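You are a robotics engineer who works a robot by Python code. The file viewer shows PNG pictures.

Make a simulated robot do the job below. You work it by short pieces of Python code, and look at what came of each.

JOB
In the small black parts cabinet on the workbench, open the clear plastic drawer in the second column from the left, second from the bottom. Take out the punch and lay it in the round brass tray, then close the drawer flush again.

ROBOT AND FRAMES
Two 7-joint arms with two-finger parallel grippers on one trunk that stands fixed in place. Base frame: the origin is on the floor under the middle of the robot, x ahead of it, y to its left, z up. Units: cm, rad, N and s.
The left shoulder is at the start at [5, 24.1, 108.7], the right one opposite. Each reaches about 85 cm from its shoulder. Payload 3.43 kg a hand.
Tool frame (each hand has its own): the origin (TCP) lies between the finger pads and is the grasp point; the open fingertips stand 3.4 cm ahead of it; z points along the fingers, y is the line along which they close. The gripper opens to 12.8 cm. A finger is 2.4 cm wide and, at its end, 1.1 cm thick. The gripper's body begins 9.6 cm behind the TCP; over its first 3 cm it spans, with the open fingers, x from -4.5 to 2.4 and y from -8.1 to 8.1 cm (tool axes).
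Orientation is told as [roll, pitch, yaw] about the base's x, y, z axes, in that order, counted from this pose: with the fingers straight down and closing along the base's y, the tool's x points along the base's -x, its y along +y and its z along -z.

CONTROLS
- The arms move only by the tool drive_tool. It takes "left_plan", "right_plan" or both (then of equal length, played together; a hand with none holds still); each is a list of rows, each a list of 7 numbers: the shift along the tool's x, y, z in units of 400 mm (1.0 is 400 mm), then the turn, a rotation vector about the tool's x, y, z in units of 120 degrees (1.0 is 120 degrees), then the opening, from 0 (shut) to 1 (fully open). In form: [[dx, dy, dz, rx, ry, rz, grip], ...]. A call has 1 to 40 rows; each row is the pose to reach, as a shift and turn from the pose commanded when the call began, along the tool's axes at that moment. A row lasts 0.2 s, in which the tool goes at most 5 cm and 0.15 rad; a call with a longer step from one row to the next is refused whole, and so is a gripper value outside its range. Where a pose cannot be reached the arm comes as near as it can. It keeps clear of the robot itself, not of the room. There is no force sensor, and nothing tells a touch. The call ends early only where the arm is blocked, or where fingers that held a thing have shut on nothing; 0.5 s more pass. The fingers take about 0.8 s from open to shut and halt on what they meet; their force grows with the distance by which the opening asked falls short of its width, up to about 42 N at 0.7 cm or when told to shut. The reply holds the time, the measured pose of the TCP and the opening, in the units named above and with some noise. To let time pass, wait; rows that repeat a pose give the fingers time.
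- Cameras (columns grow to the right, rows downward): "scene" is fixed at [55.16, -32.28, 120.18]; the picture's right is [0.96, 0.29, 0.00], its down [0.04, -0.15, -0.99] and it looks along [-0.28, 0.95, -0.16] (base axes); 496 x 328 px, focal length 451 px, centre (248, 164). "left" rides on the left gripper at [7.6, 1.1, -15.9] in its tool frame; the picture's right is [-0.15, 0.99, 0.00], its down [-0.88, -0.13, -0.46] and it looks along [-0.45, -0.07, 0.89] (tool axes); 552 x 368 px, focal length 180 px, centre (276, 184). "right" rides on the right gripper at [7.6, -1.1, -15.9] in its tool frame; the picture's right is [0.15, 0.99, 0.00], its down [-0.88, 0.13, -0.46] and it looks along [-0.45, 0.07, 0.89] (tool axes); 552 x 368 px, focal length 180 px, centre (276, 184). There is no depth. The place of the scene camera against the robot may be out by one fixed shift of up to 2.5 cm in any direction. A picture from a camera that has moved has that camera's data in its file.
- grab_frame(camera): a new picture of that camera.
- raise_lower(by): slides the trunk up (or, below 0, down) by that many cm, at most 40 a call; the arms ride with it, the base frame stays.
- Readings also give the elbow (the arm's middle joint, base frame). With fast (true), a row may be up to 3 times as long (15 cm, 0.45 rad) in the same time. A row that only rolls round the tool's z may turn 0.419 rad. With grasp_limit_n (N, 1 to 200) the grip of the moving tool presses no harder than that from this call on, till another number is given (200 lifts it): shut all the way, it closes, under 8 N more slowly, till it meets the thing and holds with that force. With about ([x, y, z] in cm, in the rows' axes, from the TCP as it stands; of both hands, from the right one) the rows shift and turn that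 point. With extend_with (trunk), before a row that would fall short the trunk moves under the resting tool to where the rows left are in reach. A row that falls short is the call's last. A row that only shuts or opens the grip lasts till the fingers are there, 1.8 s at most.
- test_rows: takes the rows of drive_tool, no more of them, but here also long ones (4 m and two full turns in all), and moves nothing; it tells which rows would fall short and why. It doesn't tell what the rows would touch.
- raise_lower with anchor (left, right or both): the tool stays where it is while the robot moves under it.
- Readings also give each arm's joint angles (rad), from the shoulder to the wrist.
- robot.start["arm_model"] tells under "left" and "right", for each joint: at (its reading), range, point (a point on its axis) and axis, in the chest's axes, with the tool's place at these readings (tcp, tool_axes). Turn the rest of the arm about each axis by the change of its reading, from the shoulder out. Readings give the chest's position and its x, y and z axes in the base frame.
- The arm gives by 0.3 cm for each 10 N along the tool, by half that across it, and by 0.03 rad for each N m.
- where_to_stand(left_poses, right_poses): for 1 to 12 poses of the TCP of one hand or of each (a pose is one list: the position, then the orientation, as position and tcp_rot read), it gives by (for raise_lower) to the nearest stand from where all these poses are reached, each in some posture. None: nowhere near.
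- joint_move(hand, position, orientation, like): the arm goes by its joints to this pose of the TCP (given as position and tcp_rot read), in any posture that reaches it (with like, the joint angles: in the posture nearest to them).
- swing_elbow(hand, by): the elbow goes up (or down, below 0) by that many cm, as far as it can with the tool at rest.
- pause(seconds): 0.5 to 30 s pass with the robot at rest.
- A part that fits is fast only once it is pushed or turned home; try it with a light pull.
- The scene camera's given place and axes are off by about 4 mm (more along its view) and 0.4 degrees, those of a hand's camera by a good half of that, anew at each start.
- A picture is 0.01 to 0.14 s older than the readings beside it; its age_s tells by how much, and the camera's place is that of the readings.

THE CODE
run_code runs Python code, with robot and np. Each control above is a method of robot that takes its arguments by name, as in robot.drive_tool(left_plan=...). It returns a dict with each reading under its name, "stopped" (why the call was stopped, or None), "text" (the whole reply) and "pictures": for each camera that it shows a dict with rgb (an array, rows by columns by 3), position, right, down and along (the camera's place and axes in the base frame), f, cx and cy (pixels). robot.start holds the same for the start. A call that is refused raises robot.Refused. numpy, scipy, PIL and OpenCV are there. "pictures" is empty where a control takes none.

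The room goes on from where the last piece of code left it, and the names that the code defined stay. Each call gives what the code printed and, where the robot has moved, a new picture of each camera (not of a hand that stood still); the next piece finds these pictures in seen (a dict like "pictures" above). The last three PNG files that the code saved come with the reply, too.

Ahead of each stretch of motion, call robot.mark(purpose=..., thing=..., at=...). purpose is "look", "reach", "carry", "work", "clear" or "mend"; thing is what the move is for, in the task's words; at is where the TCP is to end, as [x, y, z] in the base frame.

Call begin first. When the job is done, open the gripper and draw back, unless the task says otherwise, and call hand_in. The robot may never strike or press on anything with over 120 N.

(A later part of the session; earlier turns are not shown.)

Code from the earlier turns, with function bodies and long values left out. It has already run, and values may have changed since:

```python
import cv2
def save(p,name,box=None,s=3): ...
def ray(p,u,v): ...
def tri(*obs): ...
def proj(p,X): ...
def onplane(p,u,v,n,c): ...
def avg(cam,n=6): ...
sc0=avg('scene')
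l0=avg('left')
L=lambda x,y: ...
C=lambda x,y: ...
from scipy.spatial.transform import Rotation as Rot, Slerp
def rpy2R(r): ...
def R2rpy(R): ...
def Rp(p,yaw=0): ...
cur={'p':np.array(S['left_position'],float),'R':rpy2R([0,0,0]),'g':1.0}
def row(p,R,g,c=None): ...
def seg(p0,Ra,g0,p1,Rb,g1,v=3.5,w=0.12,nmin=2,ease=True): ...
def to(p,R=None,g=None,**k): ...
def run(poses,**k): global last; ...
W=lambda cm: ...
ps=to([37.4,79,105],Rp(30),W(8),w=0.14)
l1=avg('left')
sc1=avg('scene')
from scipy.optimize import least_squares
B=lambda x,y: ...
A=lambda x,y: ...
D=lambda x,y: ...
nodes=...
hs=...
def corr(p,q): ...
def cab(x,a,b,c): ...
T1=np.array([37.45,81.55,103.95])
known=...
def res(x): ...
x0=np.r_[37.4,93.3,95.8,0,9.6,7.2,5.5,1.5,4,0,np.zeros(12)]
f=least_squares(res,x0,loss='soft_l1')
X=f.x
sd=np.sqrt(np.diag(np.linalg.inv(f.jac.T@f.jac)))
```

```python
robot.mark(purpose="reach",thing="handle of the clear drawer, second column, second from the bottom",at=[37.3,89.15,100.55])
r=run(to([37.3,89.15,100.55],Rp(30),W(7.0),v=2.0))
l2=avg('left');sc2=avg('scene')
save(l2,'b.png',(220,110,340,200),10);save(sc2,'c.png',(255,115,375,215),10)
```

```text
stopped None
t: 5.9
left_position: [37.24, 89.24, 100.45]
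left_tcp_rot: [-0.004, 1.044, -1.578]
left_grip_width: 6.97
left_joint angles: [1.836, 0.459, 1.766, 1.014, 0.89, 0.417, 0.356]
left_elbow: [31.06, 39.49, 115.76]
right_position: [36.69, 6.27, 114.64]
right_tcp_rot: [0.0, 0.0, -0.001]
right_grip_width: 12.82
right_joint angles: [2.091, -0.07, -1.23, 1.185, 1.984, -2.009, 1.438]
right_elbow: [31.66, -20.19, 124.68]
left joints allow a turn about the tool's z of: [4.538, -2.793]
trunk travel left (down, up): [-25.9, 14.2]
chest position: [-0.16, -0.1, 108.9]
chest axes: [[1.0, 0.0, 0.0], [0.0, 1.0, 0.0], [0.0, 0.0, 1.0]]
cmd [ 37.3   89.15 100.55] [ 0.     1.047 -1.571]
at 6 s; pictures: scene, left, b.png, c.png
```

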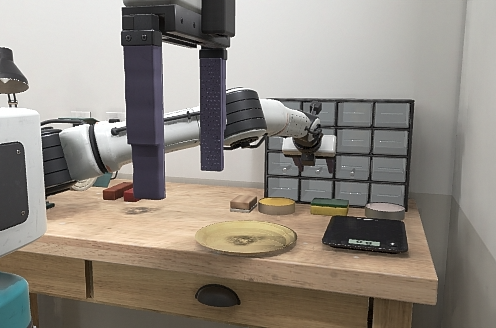

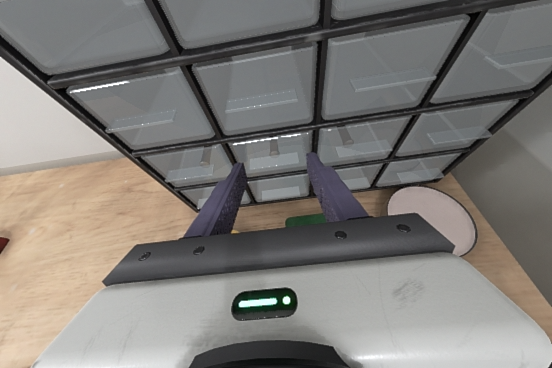

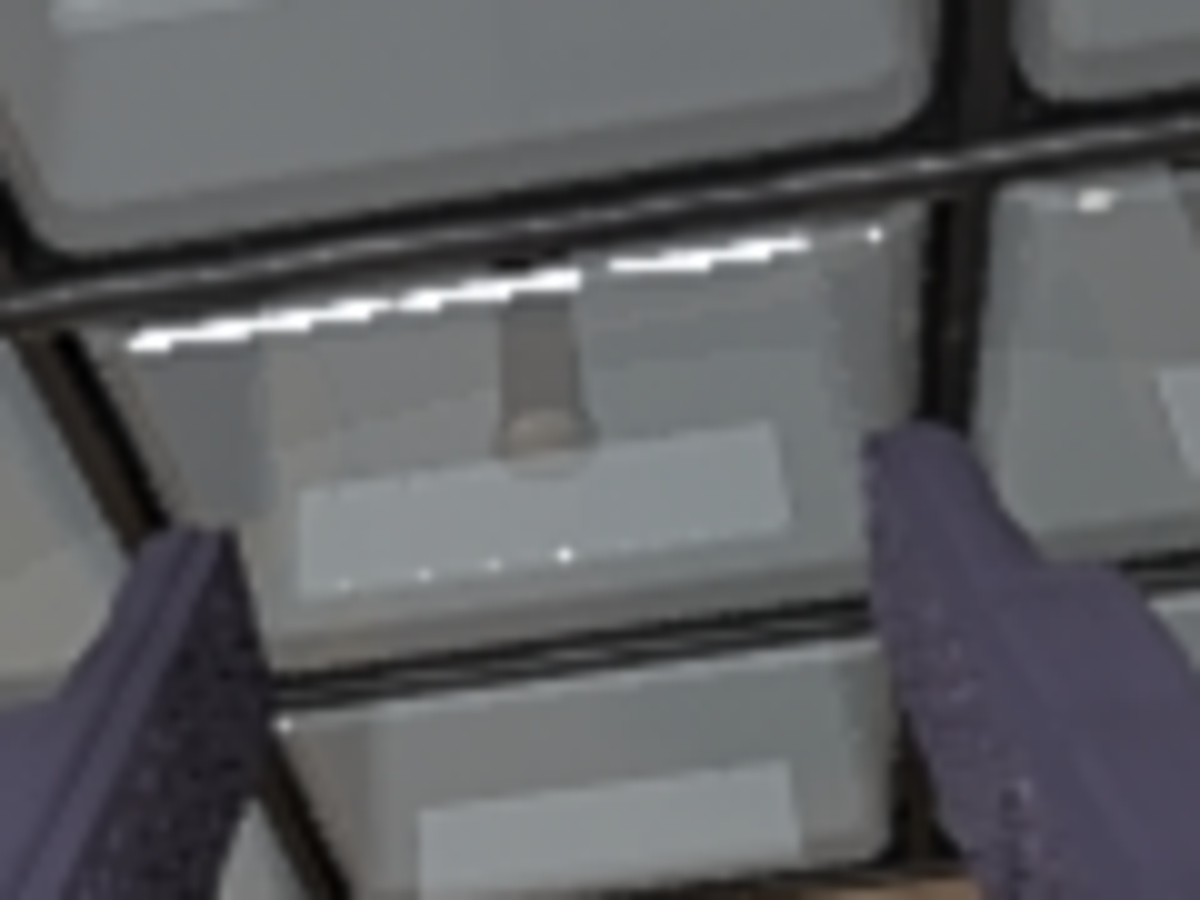

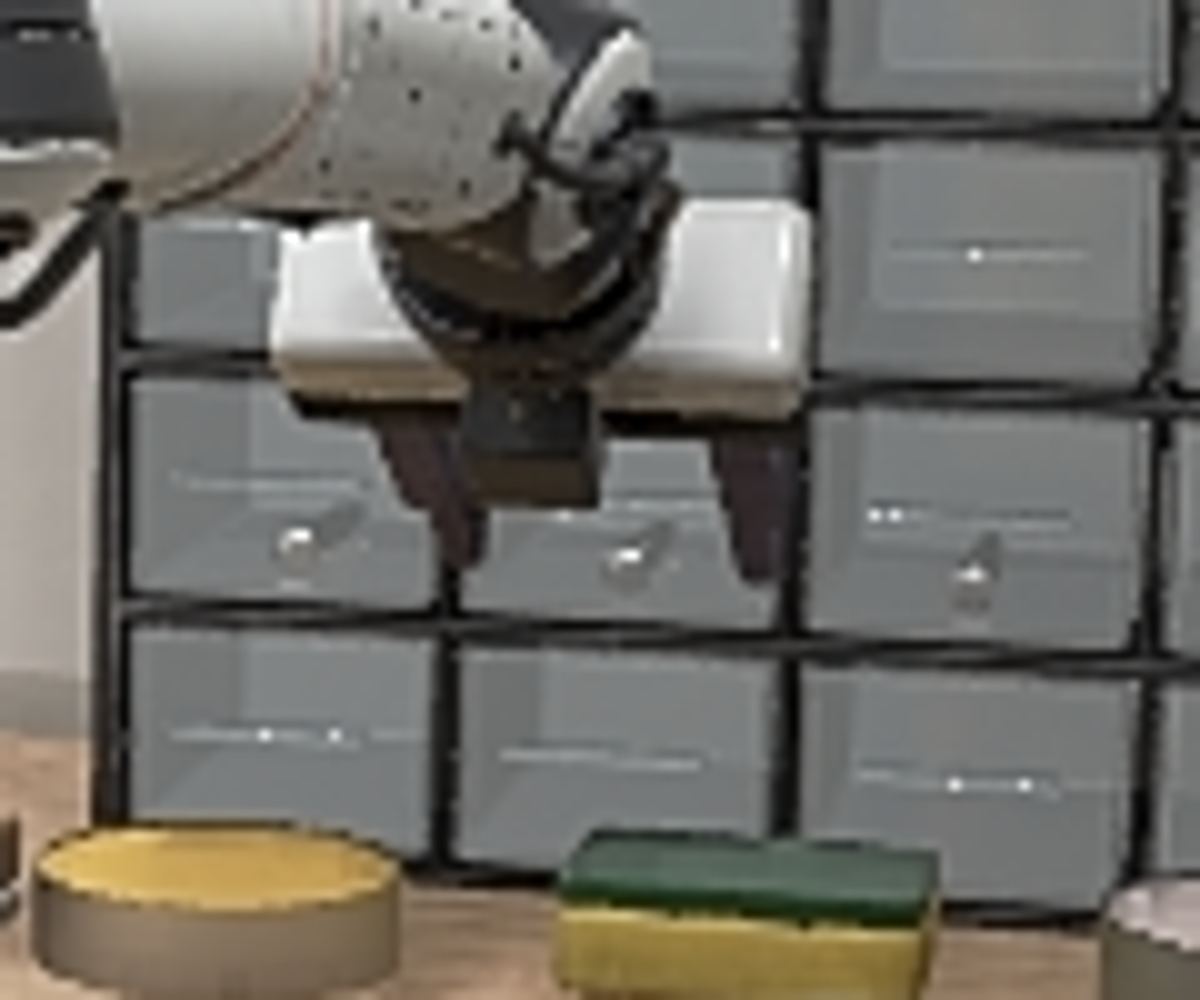

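```python
robot.mark(purpose="work",thing="clear drawer: pull it open by its handle",at=[37.3,79.65,100.55])
r=run([(cur['p'],cur['R'],0.0)],grasp_limit_n=16)
w=r['left_grip_width']
if 4.9<w<5.9:
    r=run(to([37.3,79.65,100.55],v=1.1))
l3=avg('left');sc3=avg('scene')
save(l3,'b.png',(190,60,370,210),7);save(sc3,'c.png',(255,115,375,215),10)
```

```text
stopped None
t: 7.3
left_position: [37.1, 89.11, 100.45]
left_tcp_rot: [-0.003, 1.043, -1.575]
left_grip_width: 5.56
left_joint angles: [1.838, 0.456, 1.768, 1.023, 0.89, 0.414, 0.353]
left_elbow: [31.26, 39.21, 115.74]
right_position: [36.68, 6.26, 114.64]
right_tcp_rot: [0.0, 0.0, -0.001]
right_grip_width: 12.82
right_joint angles: [2.093, -0.07, -1.232, 1.185, 1.984, -2.009, 1.438]
right_elbow: [31.66, -20.19, 124.68]
left joints allow a turn about the tool's z of: [4.538, -2.793]
trunk travel left (down, up): [-25.9, 14.2]
chest position: [-0.17, -0.11, 108.9]
chest axes: [[1.0, 0.0, 0.0002], [0.0, 1.0, 0.0001], [-0.0002, -0.0001, 1.0]]
cmd [ 37.3   89.15 100.55] [ 0.     1.047 -1.571]
stopped None
t: 9.9
left_position: [37.14, 79.77, 100.37]
left_tcp_rot: [-0.002, 1.039, -1.572]
left_grip_width: 5.56
left_joint angles: [1.953, 0.143, 1.85, 1.475, 0.92, 0.264, 0.25]
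left_elbow: [33.31, 30.68, 119.57]
right_position: [36.67, 6.3, 114.64]
right_tcp_rot: [0.0, 0.0, -0.001]
right_grip_width: 12.82
right_joint angles: [2.093, -0.07, -1.232, 1.185, 1.984, -2.009, 1.438]
right_elbow: [31.66, -20.19, 124.68]
left joints allow a turn about the tool's z of: [4.887, -2.967]
trunk travel left (down, up): [-25.9, 14.2]
chest position: [-0.18, -0.07, 108.9]
chest axes: [[1.0, 0.0, 0.0003], [0.0, 1.0, -0.0003], [-0.0003, 0.0003, 1.0]]
cmd [ 37.3   79.65 100.55] [ 0.     1.047 -1.571]
at 10 s; pictures: scene, left, b.png, c.png
```

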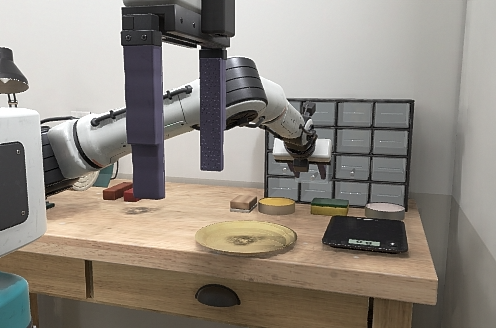

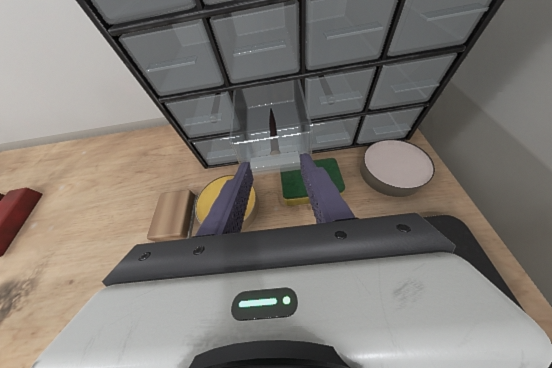

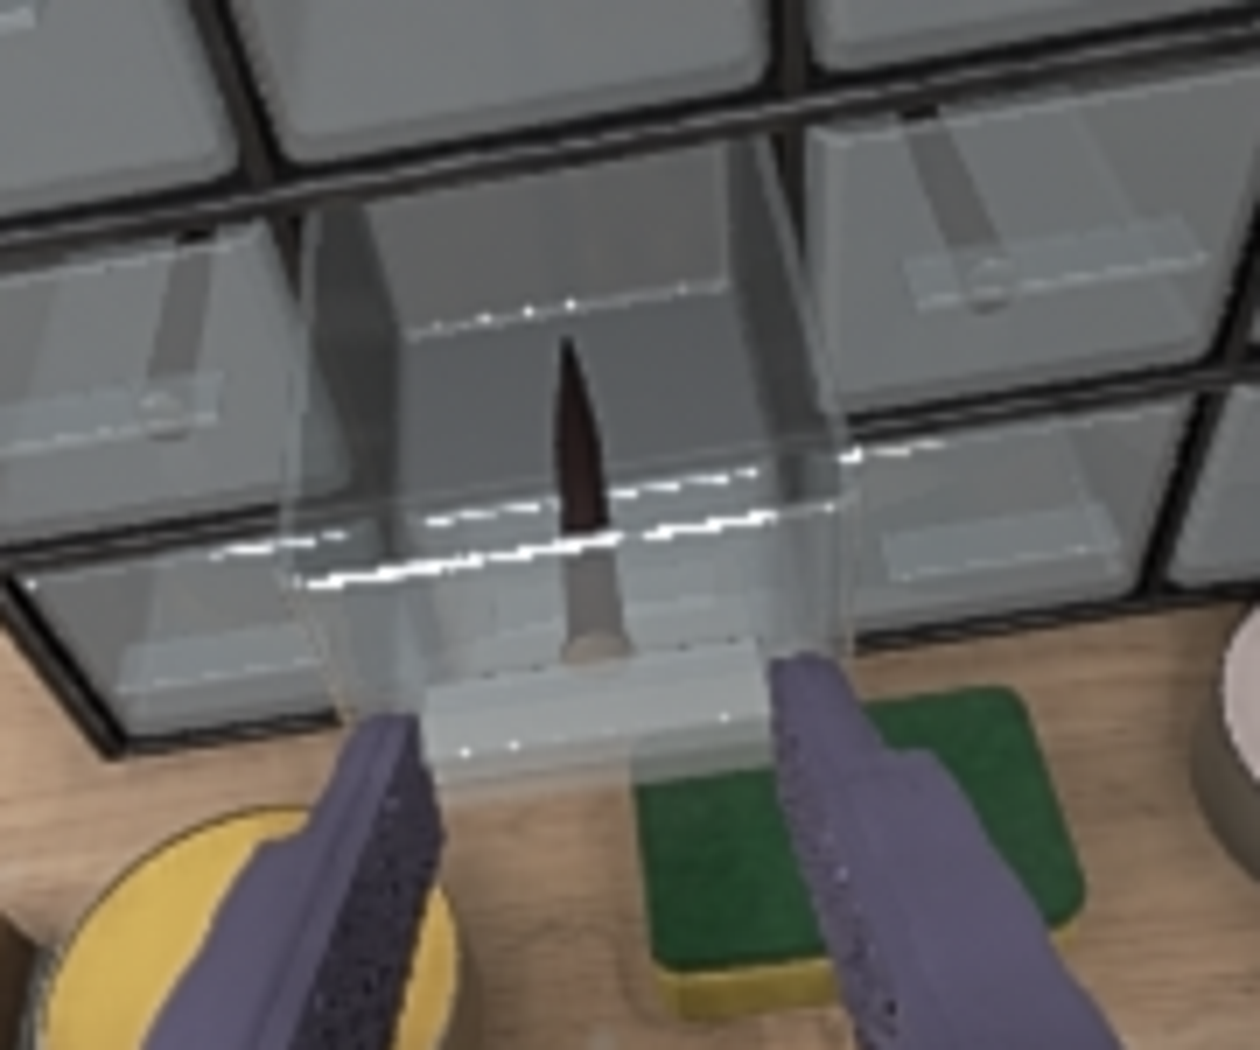

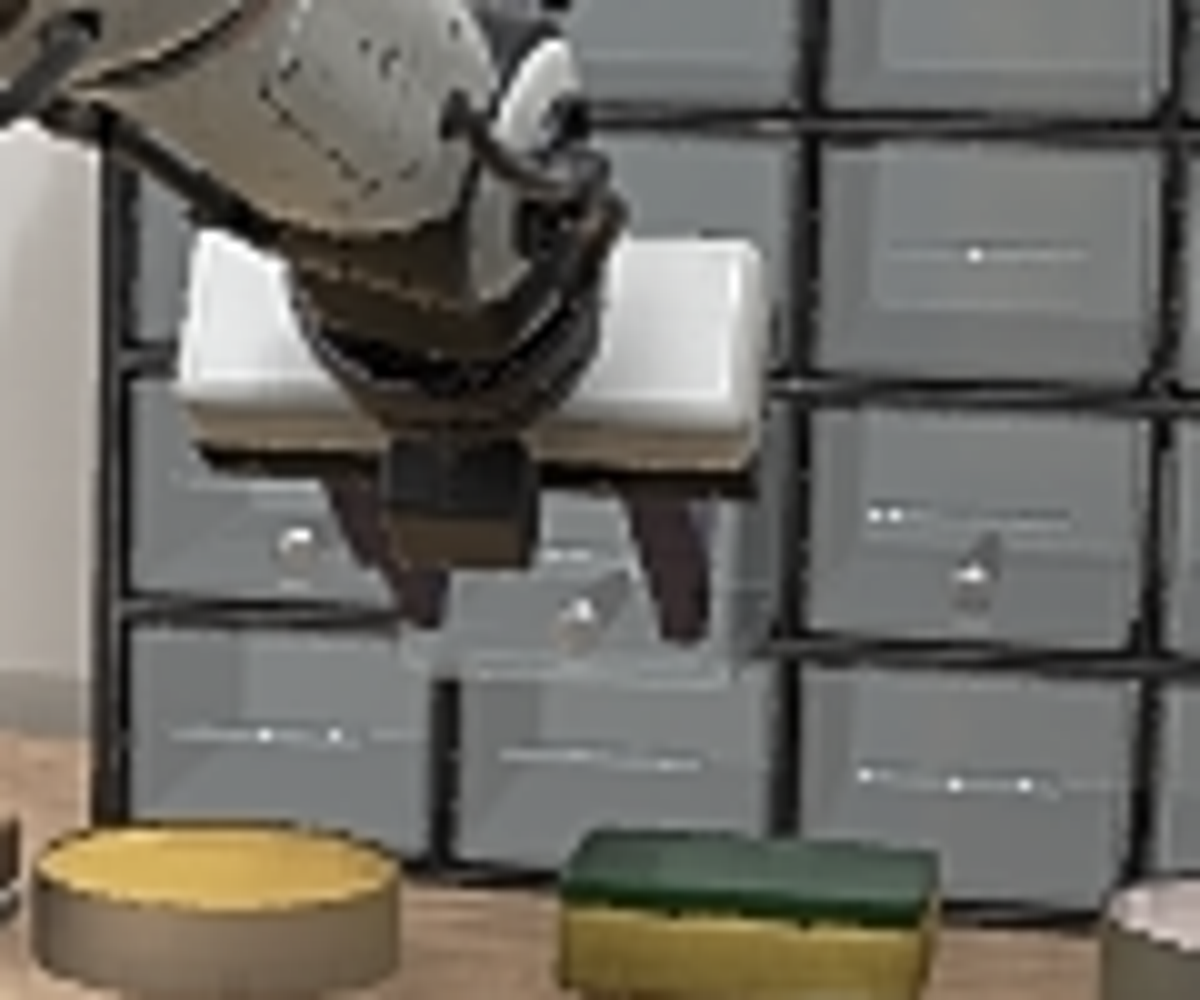

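```python
cl=lambda p:corr(p,X[16:22]); cs=lambda p:corr(p,X[10:16])
B3=lambda x,y:(cl(l3),190+x/7,60+y/7)
S3=lambda x,y:(cs(sc3),255+x/10,115+y/10)
print('head',tri(B3(597,655),S3(577,625)))
print('head closed',tri((cl(l1),190+586/7,60+526/7),(cs(sc0),255+688/11,135+408/11),(cl(l2),220+54.5,110+44.0),(cl(l0),400+358/6,140+562/6)))
for z in (96.5,97,97.3):
    print(z,'tip',onplane(*B3(566,337),[0,0,1],z).round(2),'head',onplane(*B3(597,655),[0,0,1],z).round(2),'w',onplane(*B3(560,510),[0,0,1],z).round(2),onplane(*B3(609,503),[0,0,1],z).round(2),'hw',onplane(*B3(560,660),[0,0,1],z).round(2),onplane(*B3(634,650),[0,0,1],z).round(2),'taper',onplane(*B3(577,420),[0,0,1],z).round(2))
for z in (96,96.3):
    print('back floor',onplane(*B3(410,335),[0,0,1],z).round(2),onplane(*B3(728,282),[0,0,1],z).round(2))
print('rim',onplane(*B3(300,584),[0,1,0],83.8).round(2),onplane(*B3(835,505),[0,1,0],83.8).round(2))
print('front bottom',onplane(*S3(570,678),[0,1,0],83.8).round(2),onplane(*B3(600,785),[0,1,0],83.8).round(2))
save(l3,'b.png',(240,90,310,165),16);save(sc3,'c.png',(290,160,340,190),24)
```

```text
head (array([37.25, 86.12, 97.21]), [0.04, 0.04])
head closed (array([37.23, 95.73, 97.06]), [0.06, 0.06, 0.03, 0.01])
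96.5 tip [37.27 97.09 96.5 ] head [37.25 86.77 96.5 ] w [36.77 91.08 96.5 ] [37.84 91.06 96.5 ] hw [36.51 86.78 96.5 ] [37.99 86.77 96.5 ] taper [37.33 93.96 96.5 ]
97 tip [37.3  96.36 97.  ] head [37.28 86.32 97.  ] w [36.81 90.51 97.  ] [37.85 90.49 97.  ] hw [36.56 86.33 97.  ] [38.   86.31 97.  ] taper [37.36 93.31 97.  ]
97.3 tip [37.32 95.92 97.3 ] head [37.3  86.05 97.3 ] w [36.84 90.16 97.3 ] [37.86 90.15 97.3 ] hw [36.59 86.05 97.3 ] [38.01 86.04 97.3 ] taper [37.38 92.92 97.3 ]
back floor [33.27 98.93 96.  ] [41.45 99.   96.  ]
back floor [33.35 98.47 96.3 ] [41.4  98.54 96.3 ]
rim [ 33.29  83.8  102.22] [ 41.26  83.8  102.21]
front bottom [37.4  83.8  96.22] [37.05 83.8  96.23]
at 10 s; pictures: b.png, c.png
```

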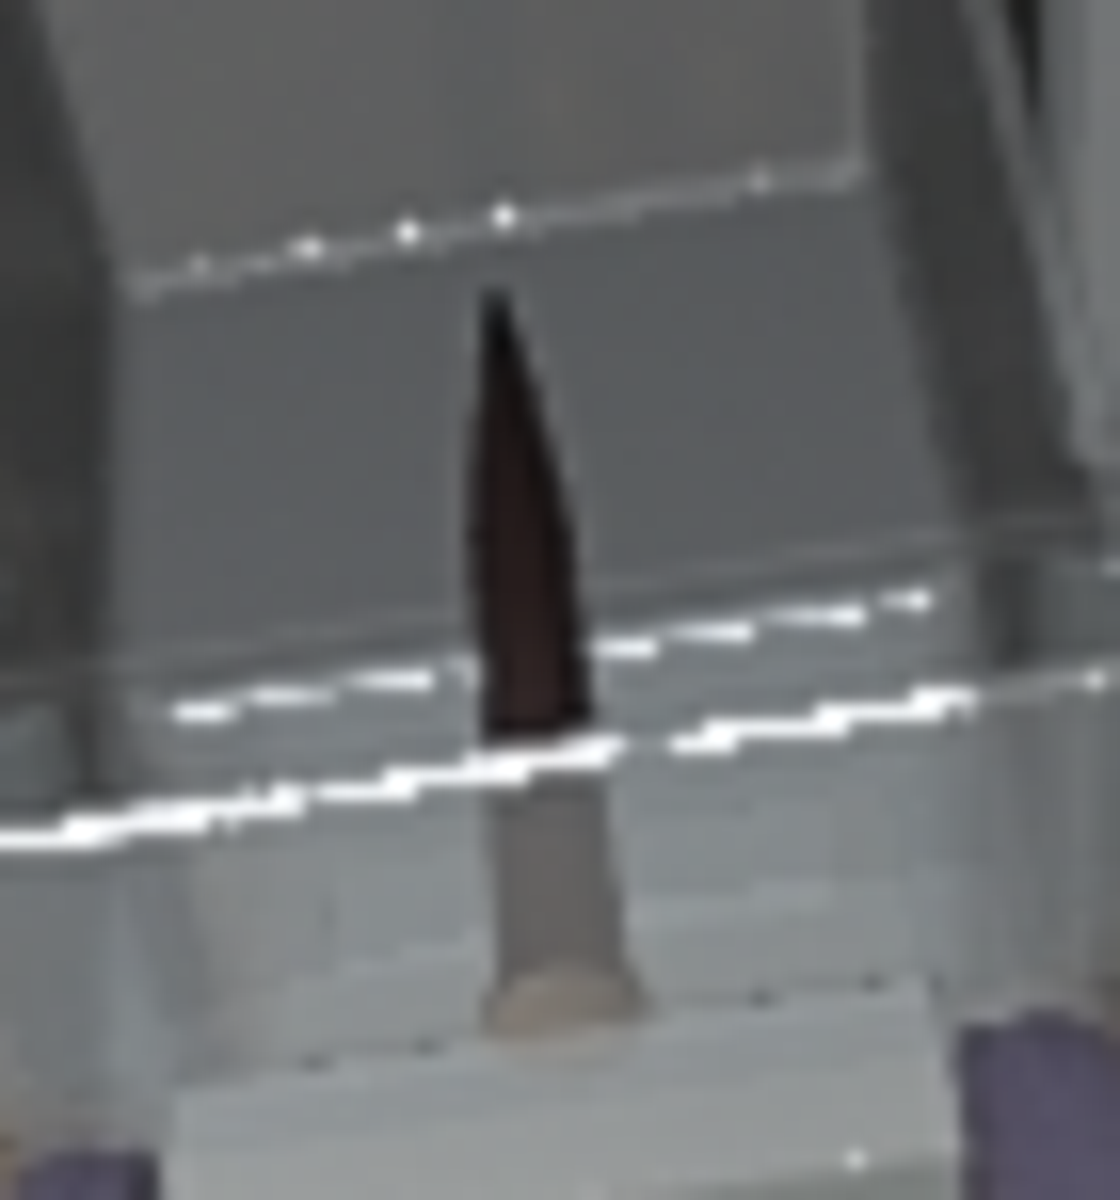

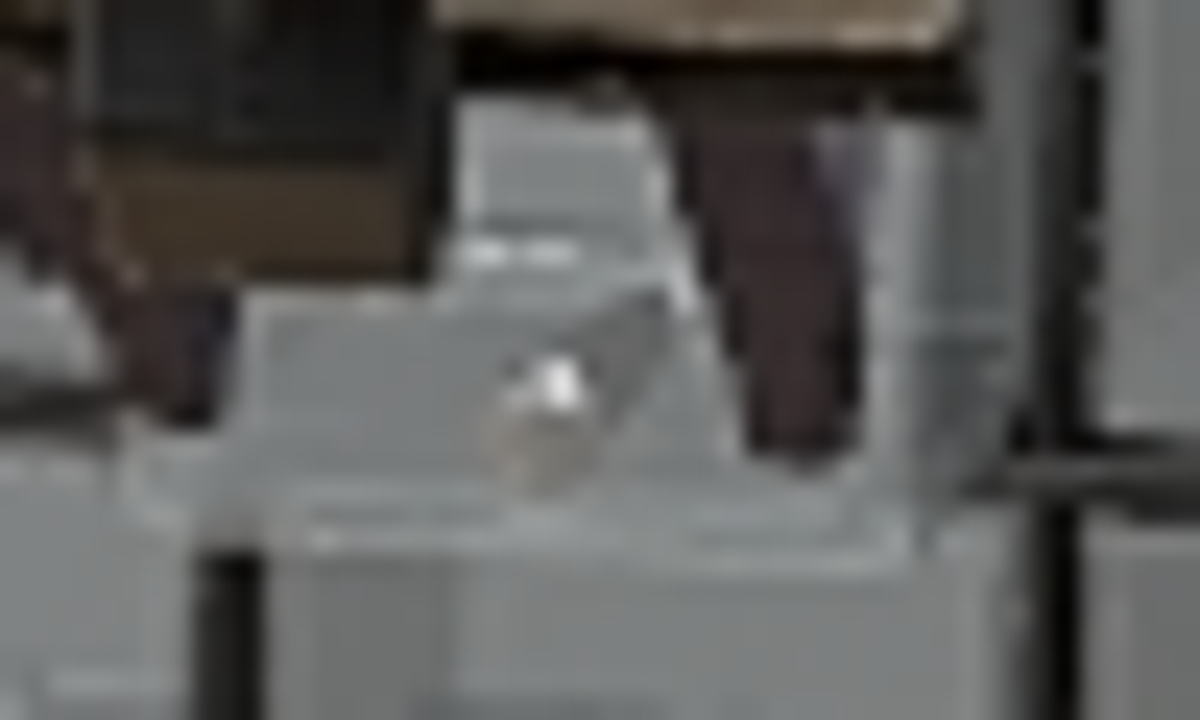

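```python
robot.mark(purpose="work",thing="clear drawer: pull it open by its handle",at=[37.3,77.45,100.55])
r=run(to([37.3,77.45,100.55],v=0.6))
l4=avg('left');sc4=avg('scene')
save(l4,'b.png',(190,60,370,210),7);save(sc4,'c.png',(255,115,375,215),10)
def shift(a,b,box):
    g=lambda p:np.float32(p['rgb'][box[1]:box[3],box[0]:box[2]].mean(2))
    M=np.eye(2,3,dtype=np.float32);cv2.findTransformECC(g(a),g(b),M,cv2.MOTION_TRANSLATION);return M[:,2]
print('cabinet shift px',shift(sc0,sc4,(345,92,420,195)))
```

```text
stopped None
t: 11.2
left_position: [37.18, 77.66, 100.39]
left_tcp_rot: [-0.001, 1.042, -1.574]
left_grip_width: 5.56
left_joint angles: [1.97, 0.077, 1.866, 1.559, 0.929, 0.239, 0.244]
left_elbow: [33.69, 28.53, 120.4]
right_position: [36.69, 6.3, 114.63]
right_tcp_rot: [0.0, 0.0, -0.001]
right_grip_width: 12.82
right_joint angles: [2.093, -0.07, -1.232, 1.185, 1.984, -2.009, 1.438]
right_elbow: [31.66, -20.19, 124.68]
left joints allow a turn about the tool's z of: [5.061, -2.967]
trunk travel left (down, up): [-25.9, 14.2]
chest position: [-0.16, -0.08, 108.9]
chest axes: [[1.0, 0.0, 0.0], [0.0, 1.0, -0.0003], [0.0, 0.0003, 1.0]]
cmd [ 37.3   77.45 100.55] [ 0.     1.047 -1.571]
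cabinet shift px [-0.00785054  0.03027305]
at 11 s; pictures: scene, left, b.png, c.png
```

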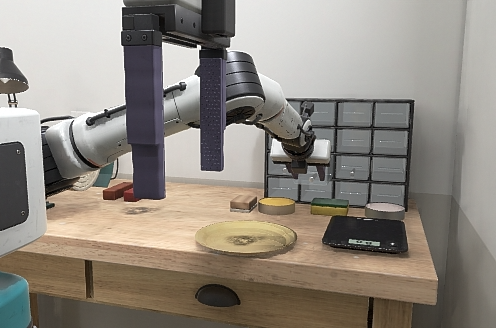

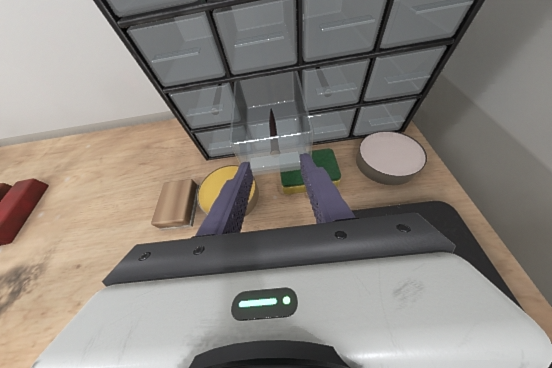

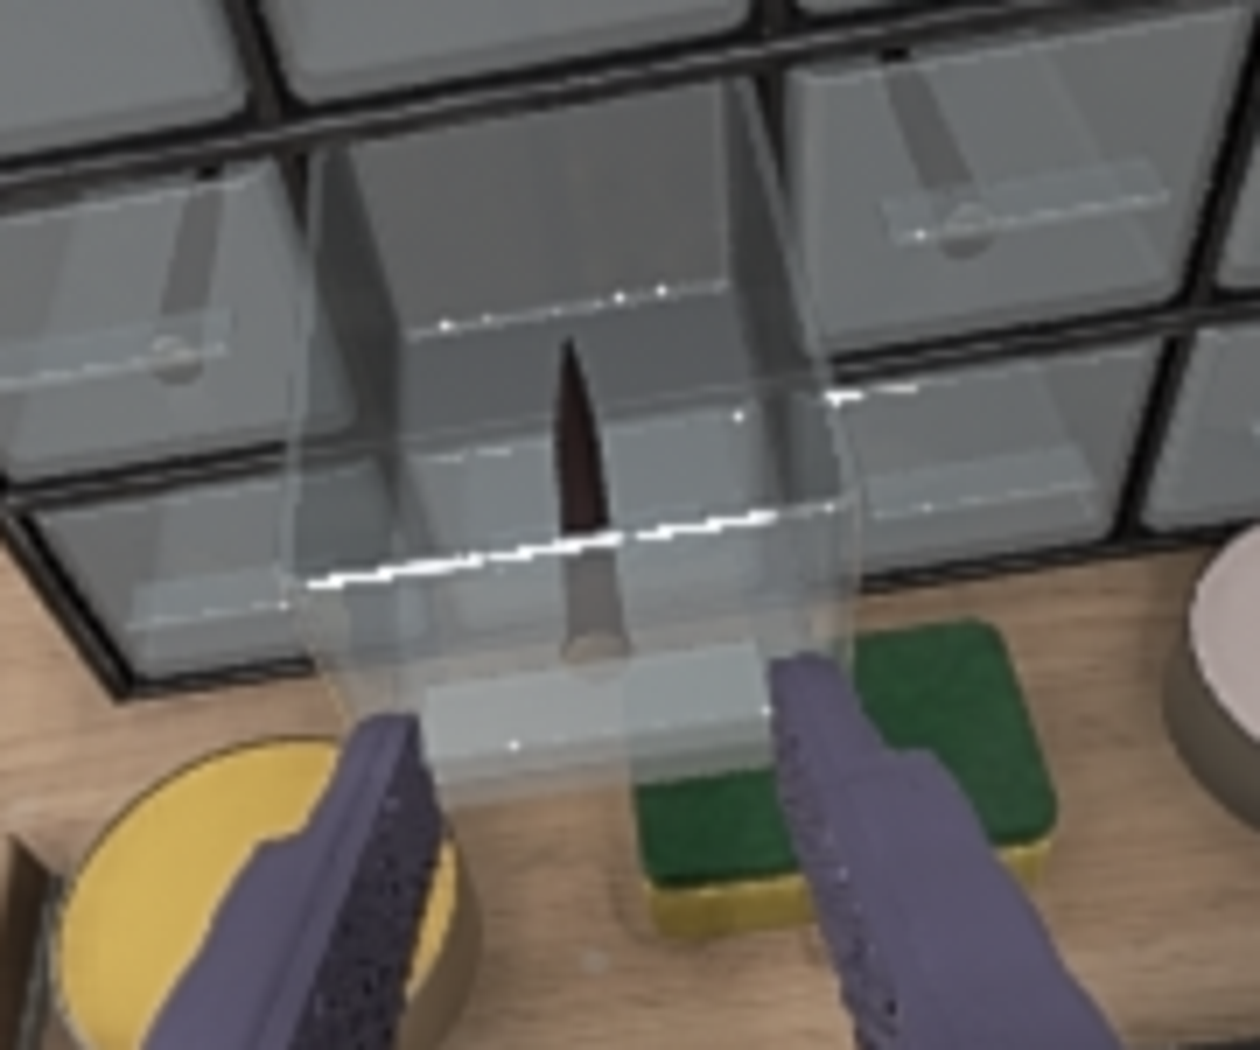

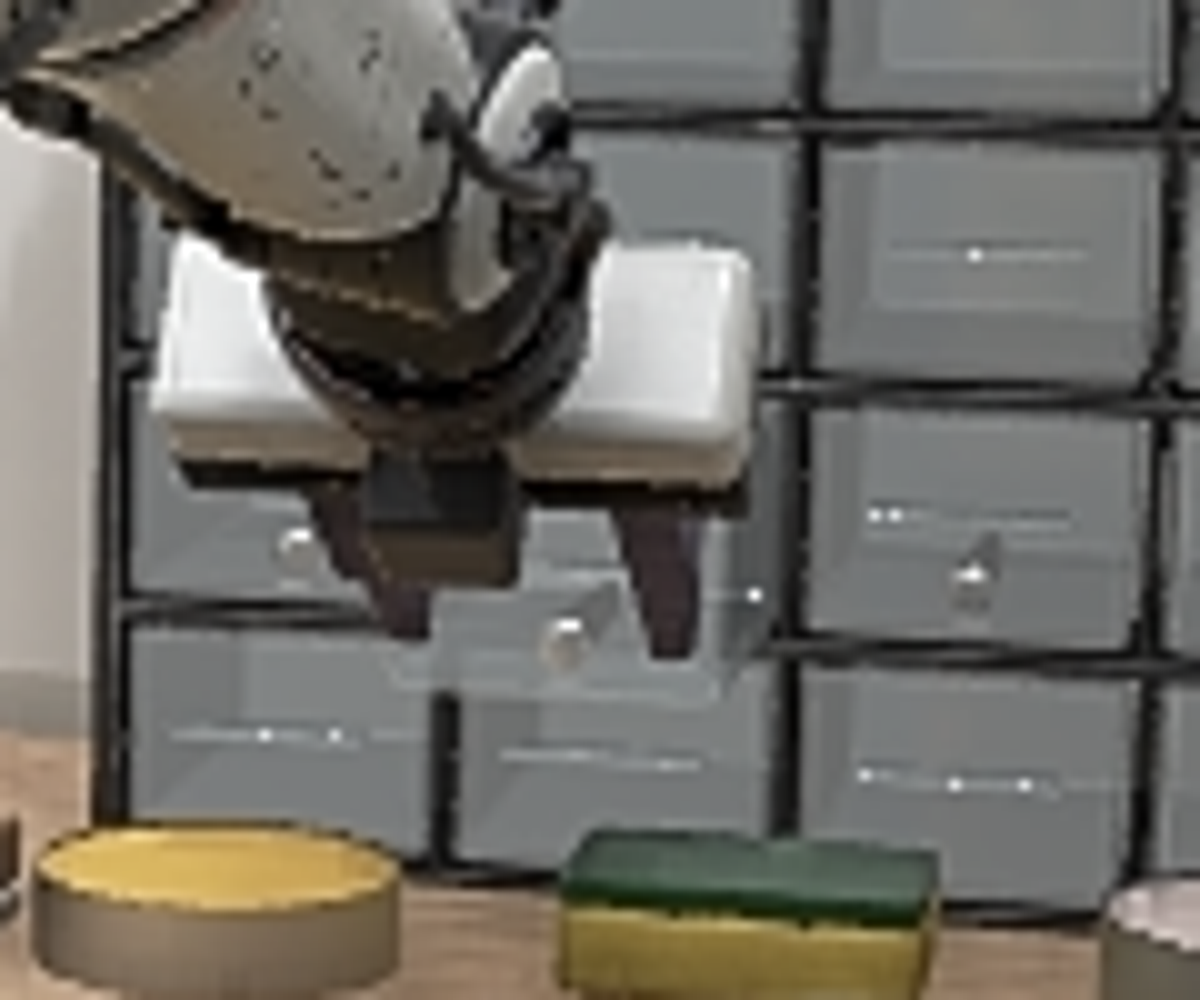

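```python
from scipy.interpolate import PchipInterpolator
def path(wps,ns):
    # wps: [x,y,z,pitch,yaw,width]; ns rows per leg
    t=np.r_[0,np.cumsum(ns)];f=PchipInterpolator(t,np.array(wps,float))
    return [(q[:3],Rp(q[3],q[4]),W(q[5])) for q in f(np.arange(1,t[-1]+1))]
robot.mark(purpose="clear",thing="handle of the clear drawer",at=[37.3,77.45,100.55])
r=run([(cur['p'],cur['R'],W(6.8))])
robot.mark(purpose="reach",thing="punch",at=[37.35,84.3,104.2])
ps=path([[37.3,77.45,100.55,30,0,6.8],[37.3,76.5,102,31,0,6.8],[37.3,76.9,105.3,36,0,6.0],[37.3,80,107,43,0,4.0],[37.35,84.3,104.2,48,0,3.2]],[2,2,2,4])
r=run(ps)
l5=avg('left');sc5=avg('scene')
save(l5,'b.png',(190,80,370,230),7);save(sc5,'c.png',(255,115,375,215),10)
```

```text
stopped None
t: 12.2
left_position: [37.21, 77.54, 100.48]
left_tcp_rot: [-0.006, 1.049, -1.576]
left_grip_width: 6.75
left_joint angles: [1.96, 0.072, 1.859, 1.555, 0.929, 0.243, 0.253]
left_elbow: [33.68, 28.17, 120.05]
right_position: [36.7, 6.27, 114.63]
right_tcp_rot: [0.0, 0.0, -0.001]
right_grip_width: 12.82
right_joint angles: [2.091, -0.07, -1.232, 1.185, 1.984, -2.009, 1.438]
right_elbow: [31.66, -20.19, 124.68]
left joints allow a turn about the tool's z of: [5.061, -2.967]
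trunk travel left (down, up): [-25.9, 14.2]
chest position: [-0.16, -0.1, 108.9]
chest axes: [[1.0, 0.0, 0.0], [0.0, 1.0, 0.0], [0.0, 0.0, 1.0]]
cmd [ 37.3   77.45 100.55] [ 0.     1.047 -1.571]
stopped None
t: 14.7
left_position: [37.22, 84.46, 104.14]
left_tcp_rot: [-0.001, 0.73, -1.569]
left_grip_width: 3.26
left_joint angles: [2.075, 0.469, 1.745, 0.909, 0.754, 0.841, 0.326]
left_elbow: [28.57, 39.94, 121.14]
right_position: [36.69, 6.26, 114.64]
right_tcp_rot: [0.0, 0.0, -0.001]
right_grip_width: 12.82
right_joint angles: [2.094, -0.072, -1.23, 1.182, 1.984, -2.011, 1.436]
right_elbow: [31.43, -19.99, 124.54]
left joints allow a turn about the tool's z of: [3.84, -2.793]
trunk travel left (down, up): [-25.9, 14.2]
chest position: [-0.12, 0.02, 108.7]
chest axes: [[1.0, 0.0, 0.0001], [0.0, 1.0, 0.0001], [-0.0001, -0.0001, 1.0]]
cmd [ 37.35  84.3  104.2 ] [ 0.     0.733 -1.571]
at 15 s; pictures: scene, left, b.png, c.png
```

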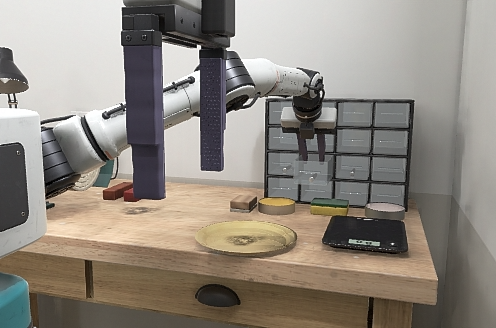

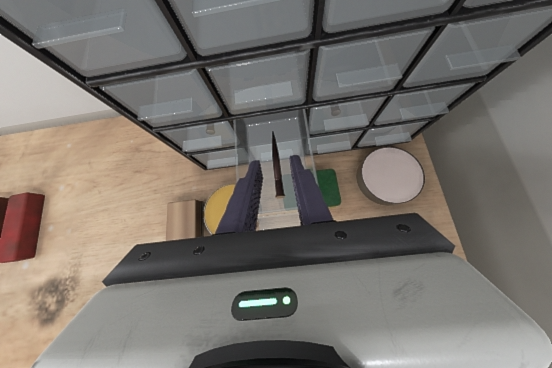

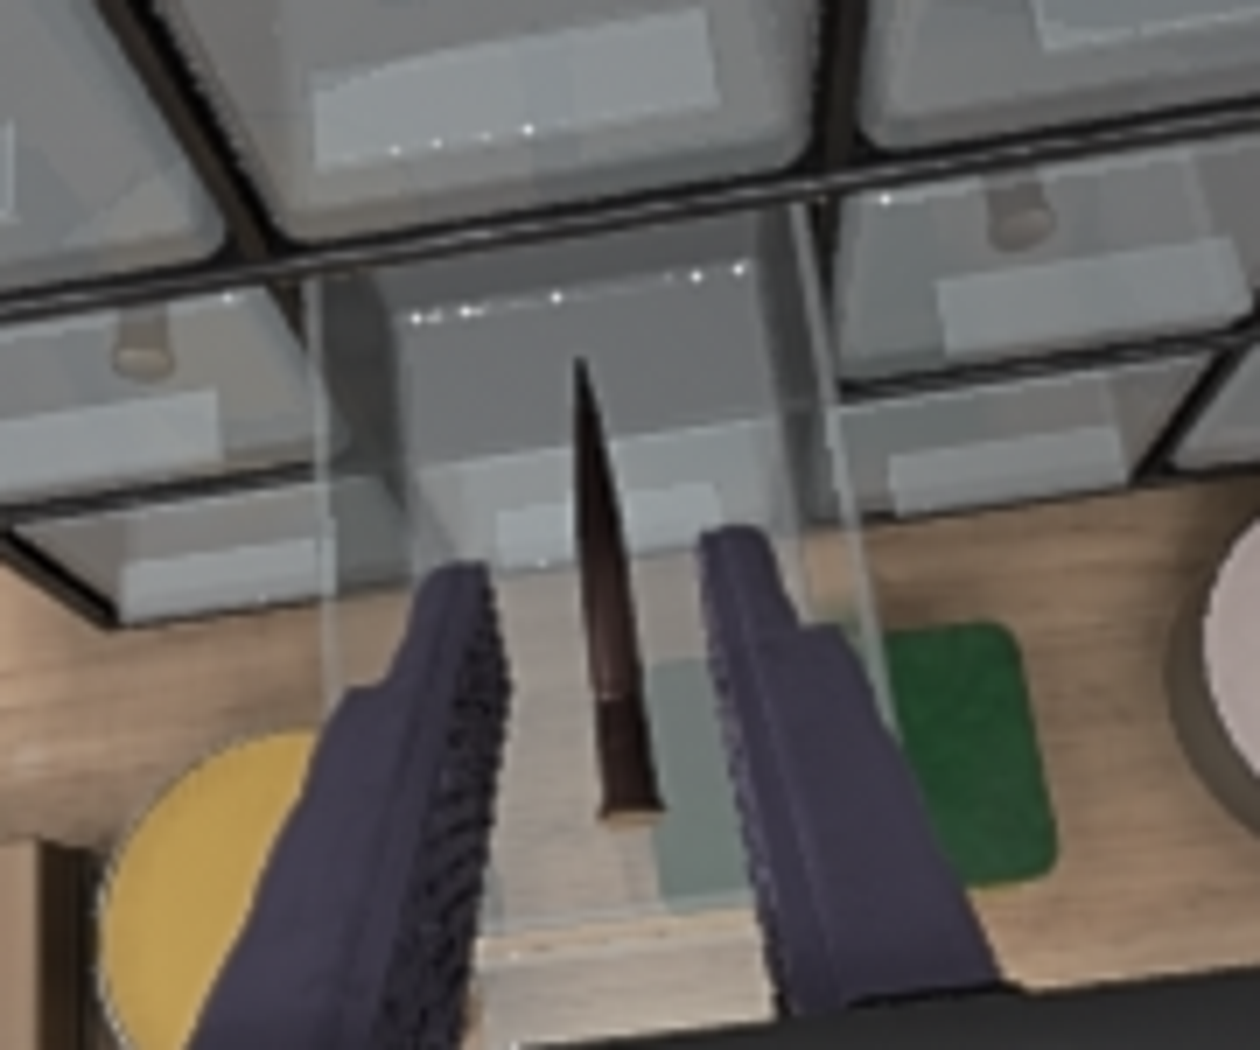

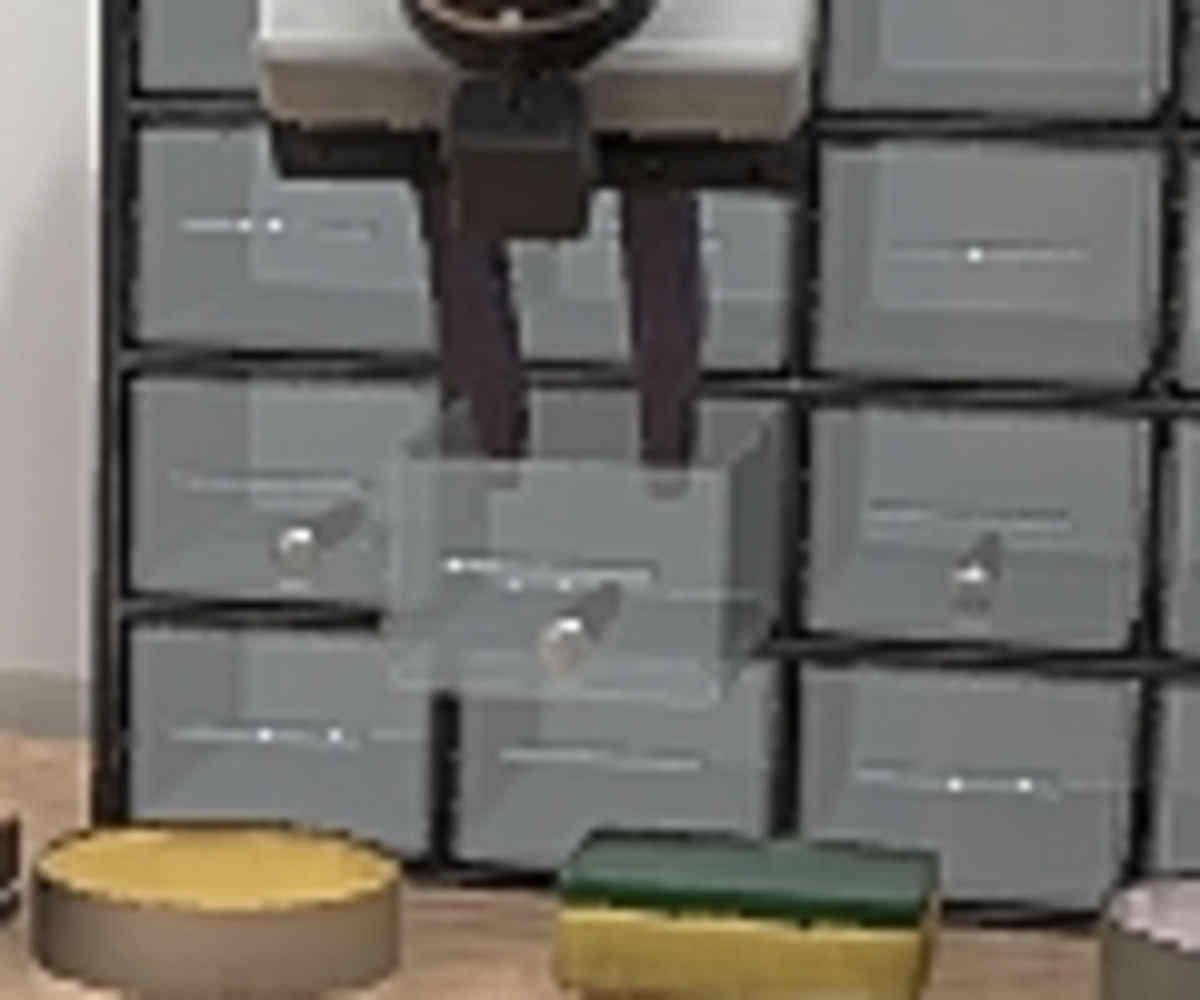

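```python
B4=lambda x,y:(cl(l4),190+x/7,60+y/7)
B5=lambda x,y:(cl(l5),190+x/7,80+y/7)
S5=lambda x,y:(cs(sc5),255+x/10,115+y/10)
print('tip',tri(B4(568,338),B5(579,357)))
print('head',tri(B4(597,655),B5(631,815),S5(562,646)))
print('back L',tri(B4(408,336),B5(408,320)),'back R',tri(B4(728,283),B5(752,265)))
print('front bottom',tri(B5(640,925),S5(552,698)))
print('rim',tri(B4(570,545),S5(557,461)))
print('head end',onplane(*B5(632,828),[0,0,1],97.1),'tip',onplane(*B5(579,357),[0,0,1],96.9))
print('finger low',onplane(*S5(585,493),[0,1,0],84.46+2.27-0.89), 104.14-2.53-0.8)
ex=[([37.38,86.8,99.9],Rp(48),.25),([37.38,85.1,102.2],Rp(48),0),([37.38,85.1,107],Rp(53),0),([37.38,83,109.5],Rp(53),0)]
print(robot.test_rows(left_plan=[row(*q) for q in ex])['text'])
```

```text
tip (array([37.43, 94.05, 97.06]), [0.12, 0.12])
head (array([37.3 , 83.98, 97.07]), [0.18, 0.03, 0.16])
back L (array([33.55, 95.96, 96.51]), [0.0, 0.0]) back R (array([41.46, 96.04, 96.49]), [0.11, 0.11])
front bottom (array([37.19, 81.93, 96.04]), [0.03, 0.03])
rim (array([ 37.41,  81.4 , 102.36]), [0.14, 0.14])
head end [37.27653821 83.69340833 97.1       ] tip [37.30911052 94.15354492 96.9       ]
finger low [ 37.36439591  85.84       100.83467402] 100.81
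every row is in reach
at 15 s; pictures: scene
```

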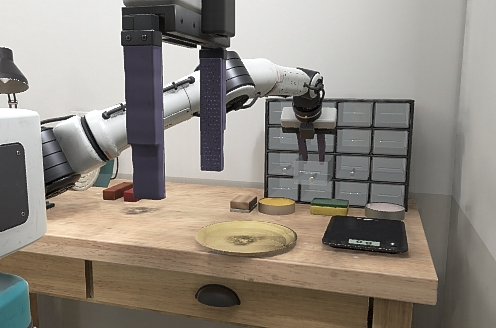

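```python
robot.mark(purpose="reach",thing="punch",at=[37.42,86.7,99.88])
r=run(to([37.42,86.7,99.88],g=W(2.6),v=1.1))
l6=avg('left');sc6=avg('scene')
save(l6,'a.png',(220,110,340,230),8)
if np.linalg.norm(np.array(r['left_position'])-[37.3,86.85,99.82])<0.35:
    r=run([(cur['p'],cur['R'],0.0)],grasp_limit_n=25)
l7=avg('left');sc7=avg('scene')
save(l7,'b.png',(220,110,340,230),8);save(sc7,'c.png',(255,115,375,215),10)
```

```text
stopped None
t: 16.2
left_position: [37.3, 86.87, 99.73]
left_tcp_rot: [-0.001, 0.73, -1.569]
left_grip_width: 2.55
left_joint angles: [1.976, 0.569, 1.791, 0.803, 0.78, 0.808, 0.36]
left_elbow: [28.11, 42.47, 118.39]
right_position: [36.69, 6.27, 114.64]
right_tcp_rot: [0.0, 0.0, -0.001]
right_grip_width: 12.82
right_joint angles: [2.094, -0.072, -1.23, 1.182, 1.984, -2.011, 1.436]
right_elbow: [31.43, -19.99, 124.54]
left joints allow a turn about the tool's z of: [3.84, -2.793]
trunk travel left (down, up): [-25.9, 14.2]
chest position: [-0.11, 0.03, 108.7]
chest axes: [[1.0, 0.0, 0.0], [0.0, 1.0, -0.0001], [0.0, 0.0001, 1.0]]
cmd [37.42 86.7  99.88] [ 0.     0.733 -1.571]
stopped None
t: 17.3
left_position: [37.3, 86.84, 99.73]
left_tcp_rot: [-0.001, 0.73, -1.567]
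left_grip_width: 0.99
left_joint angles: [1.976, 0.569, 1.791, 0.805, 0.78, 0.808, 0.36]
left_elbow: [28.11, 42.47, 118.39]
right_position: [36.69, 6.27, 114.63]
right_tcp_rot: [0.0, 0.0, -0.001]
right_grip_width: 12.82
right_joint angles: [2.094, -0.072, -1.23, 1.182, 1.984, -2.011, 1.436]
right_elbow: [31.43, -19.99, 124.54]
left joints allow a turn about the tool's z of: [3.84, -2.793]
trunk travel left (down, up): [-25.9, 14.2]
chest position: [-0.11, 0.03, 108.7]
chest axes: [[1.0, 0.0, 0.0], [0.0, 1.0, 0.0], [0.0, 0.0, 1.0]]
cmd [37.42 86.7  99.88] [ 0.     0.733 -1.571]
at 17 s; pictures: scene, left, a.png, b.png, c.png
```

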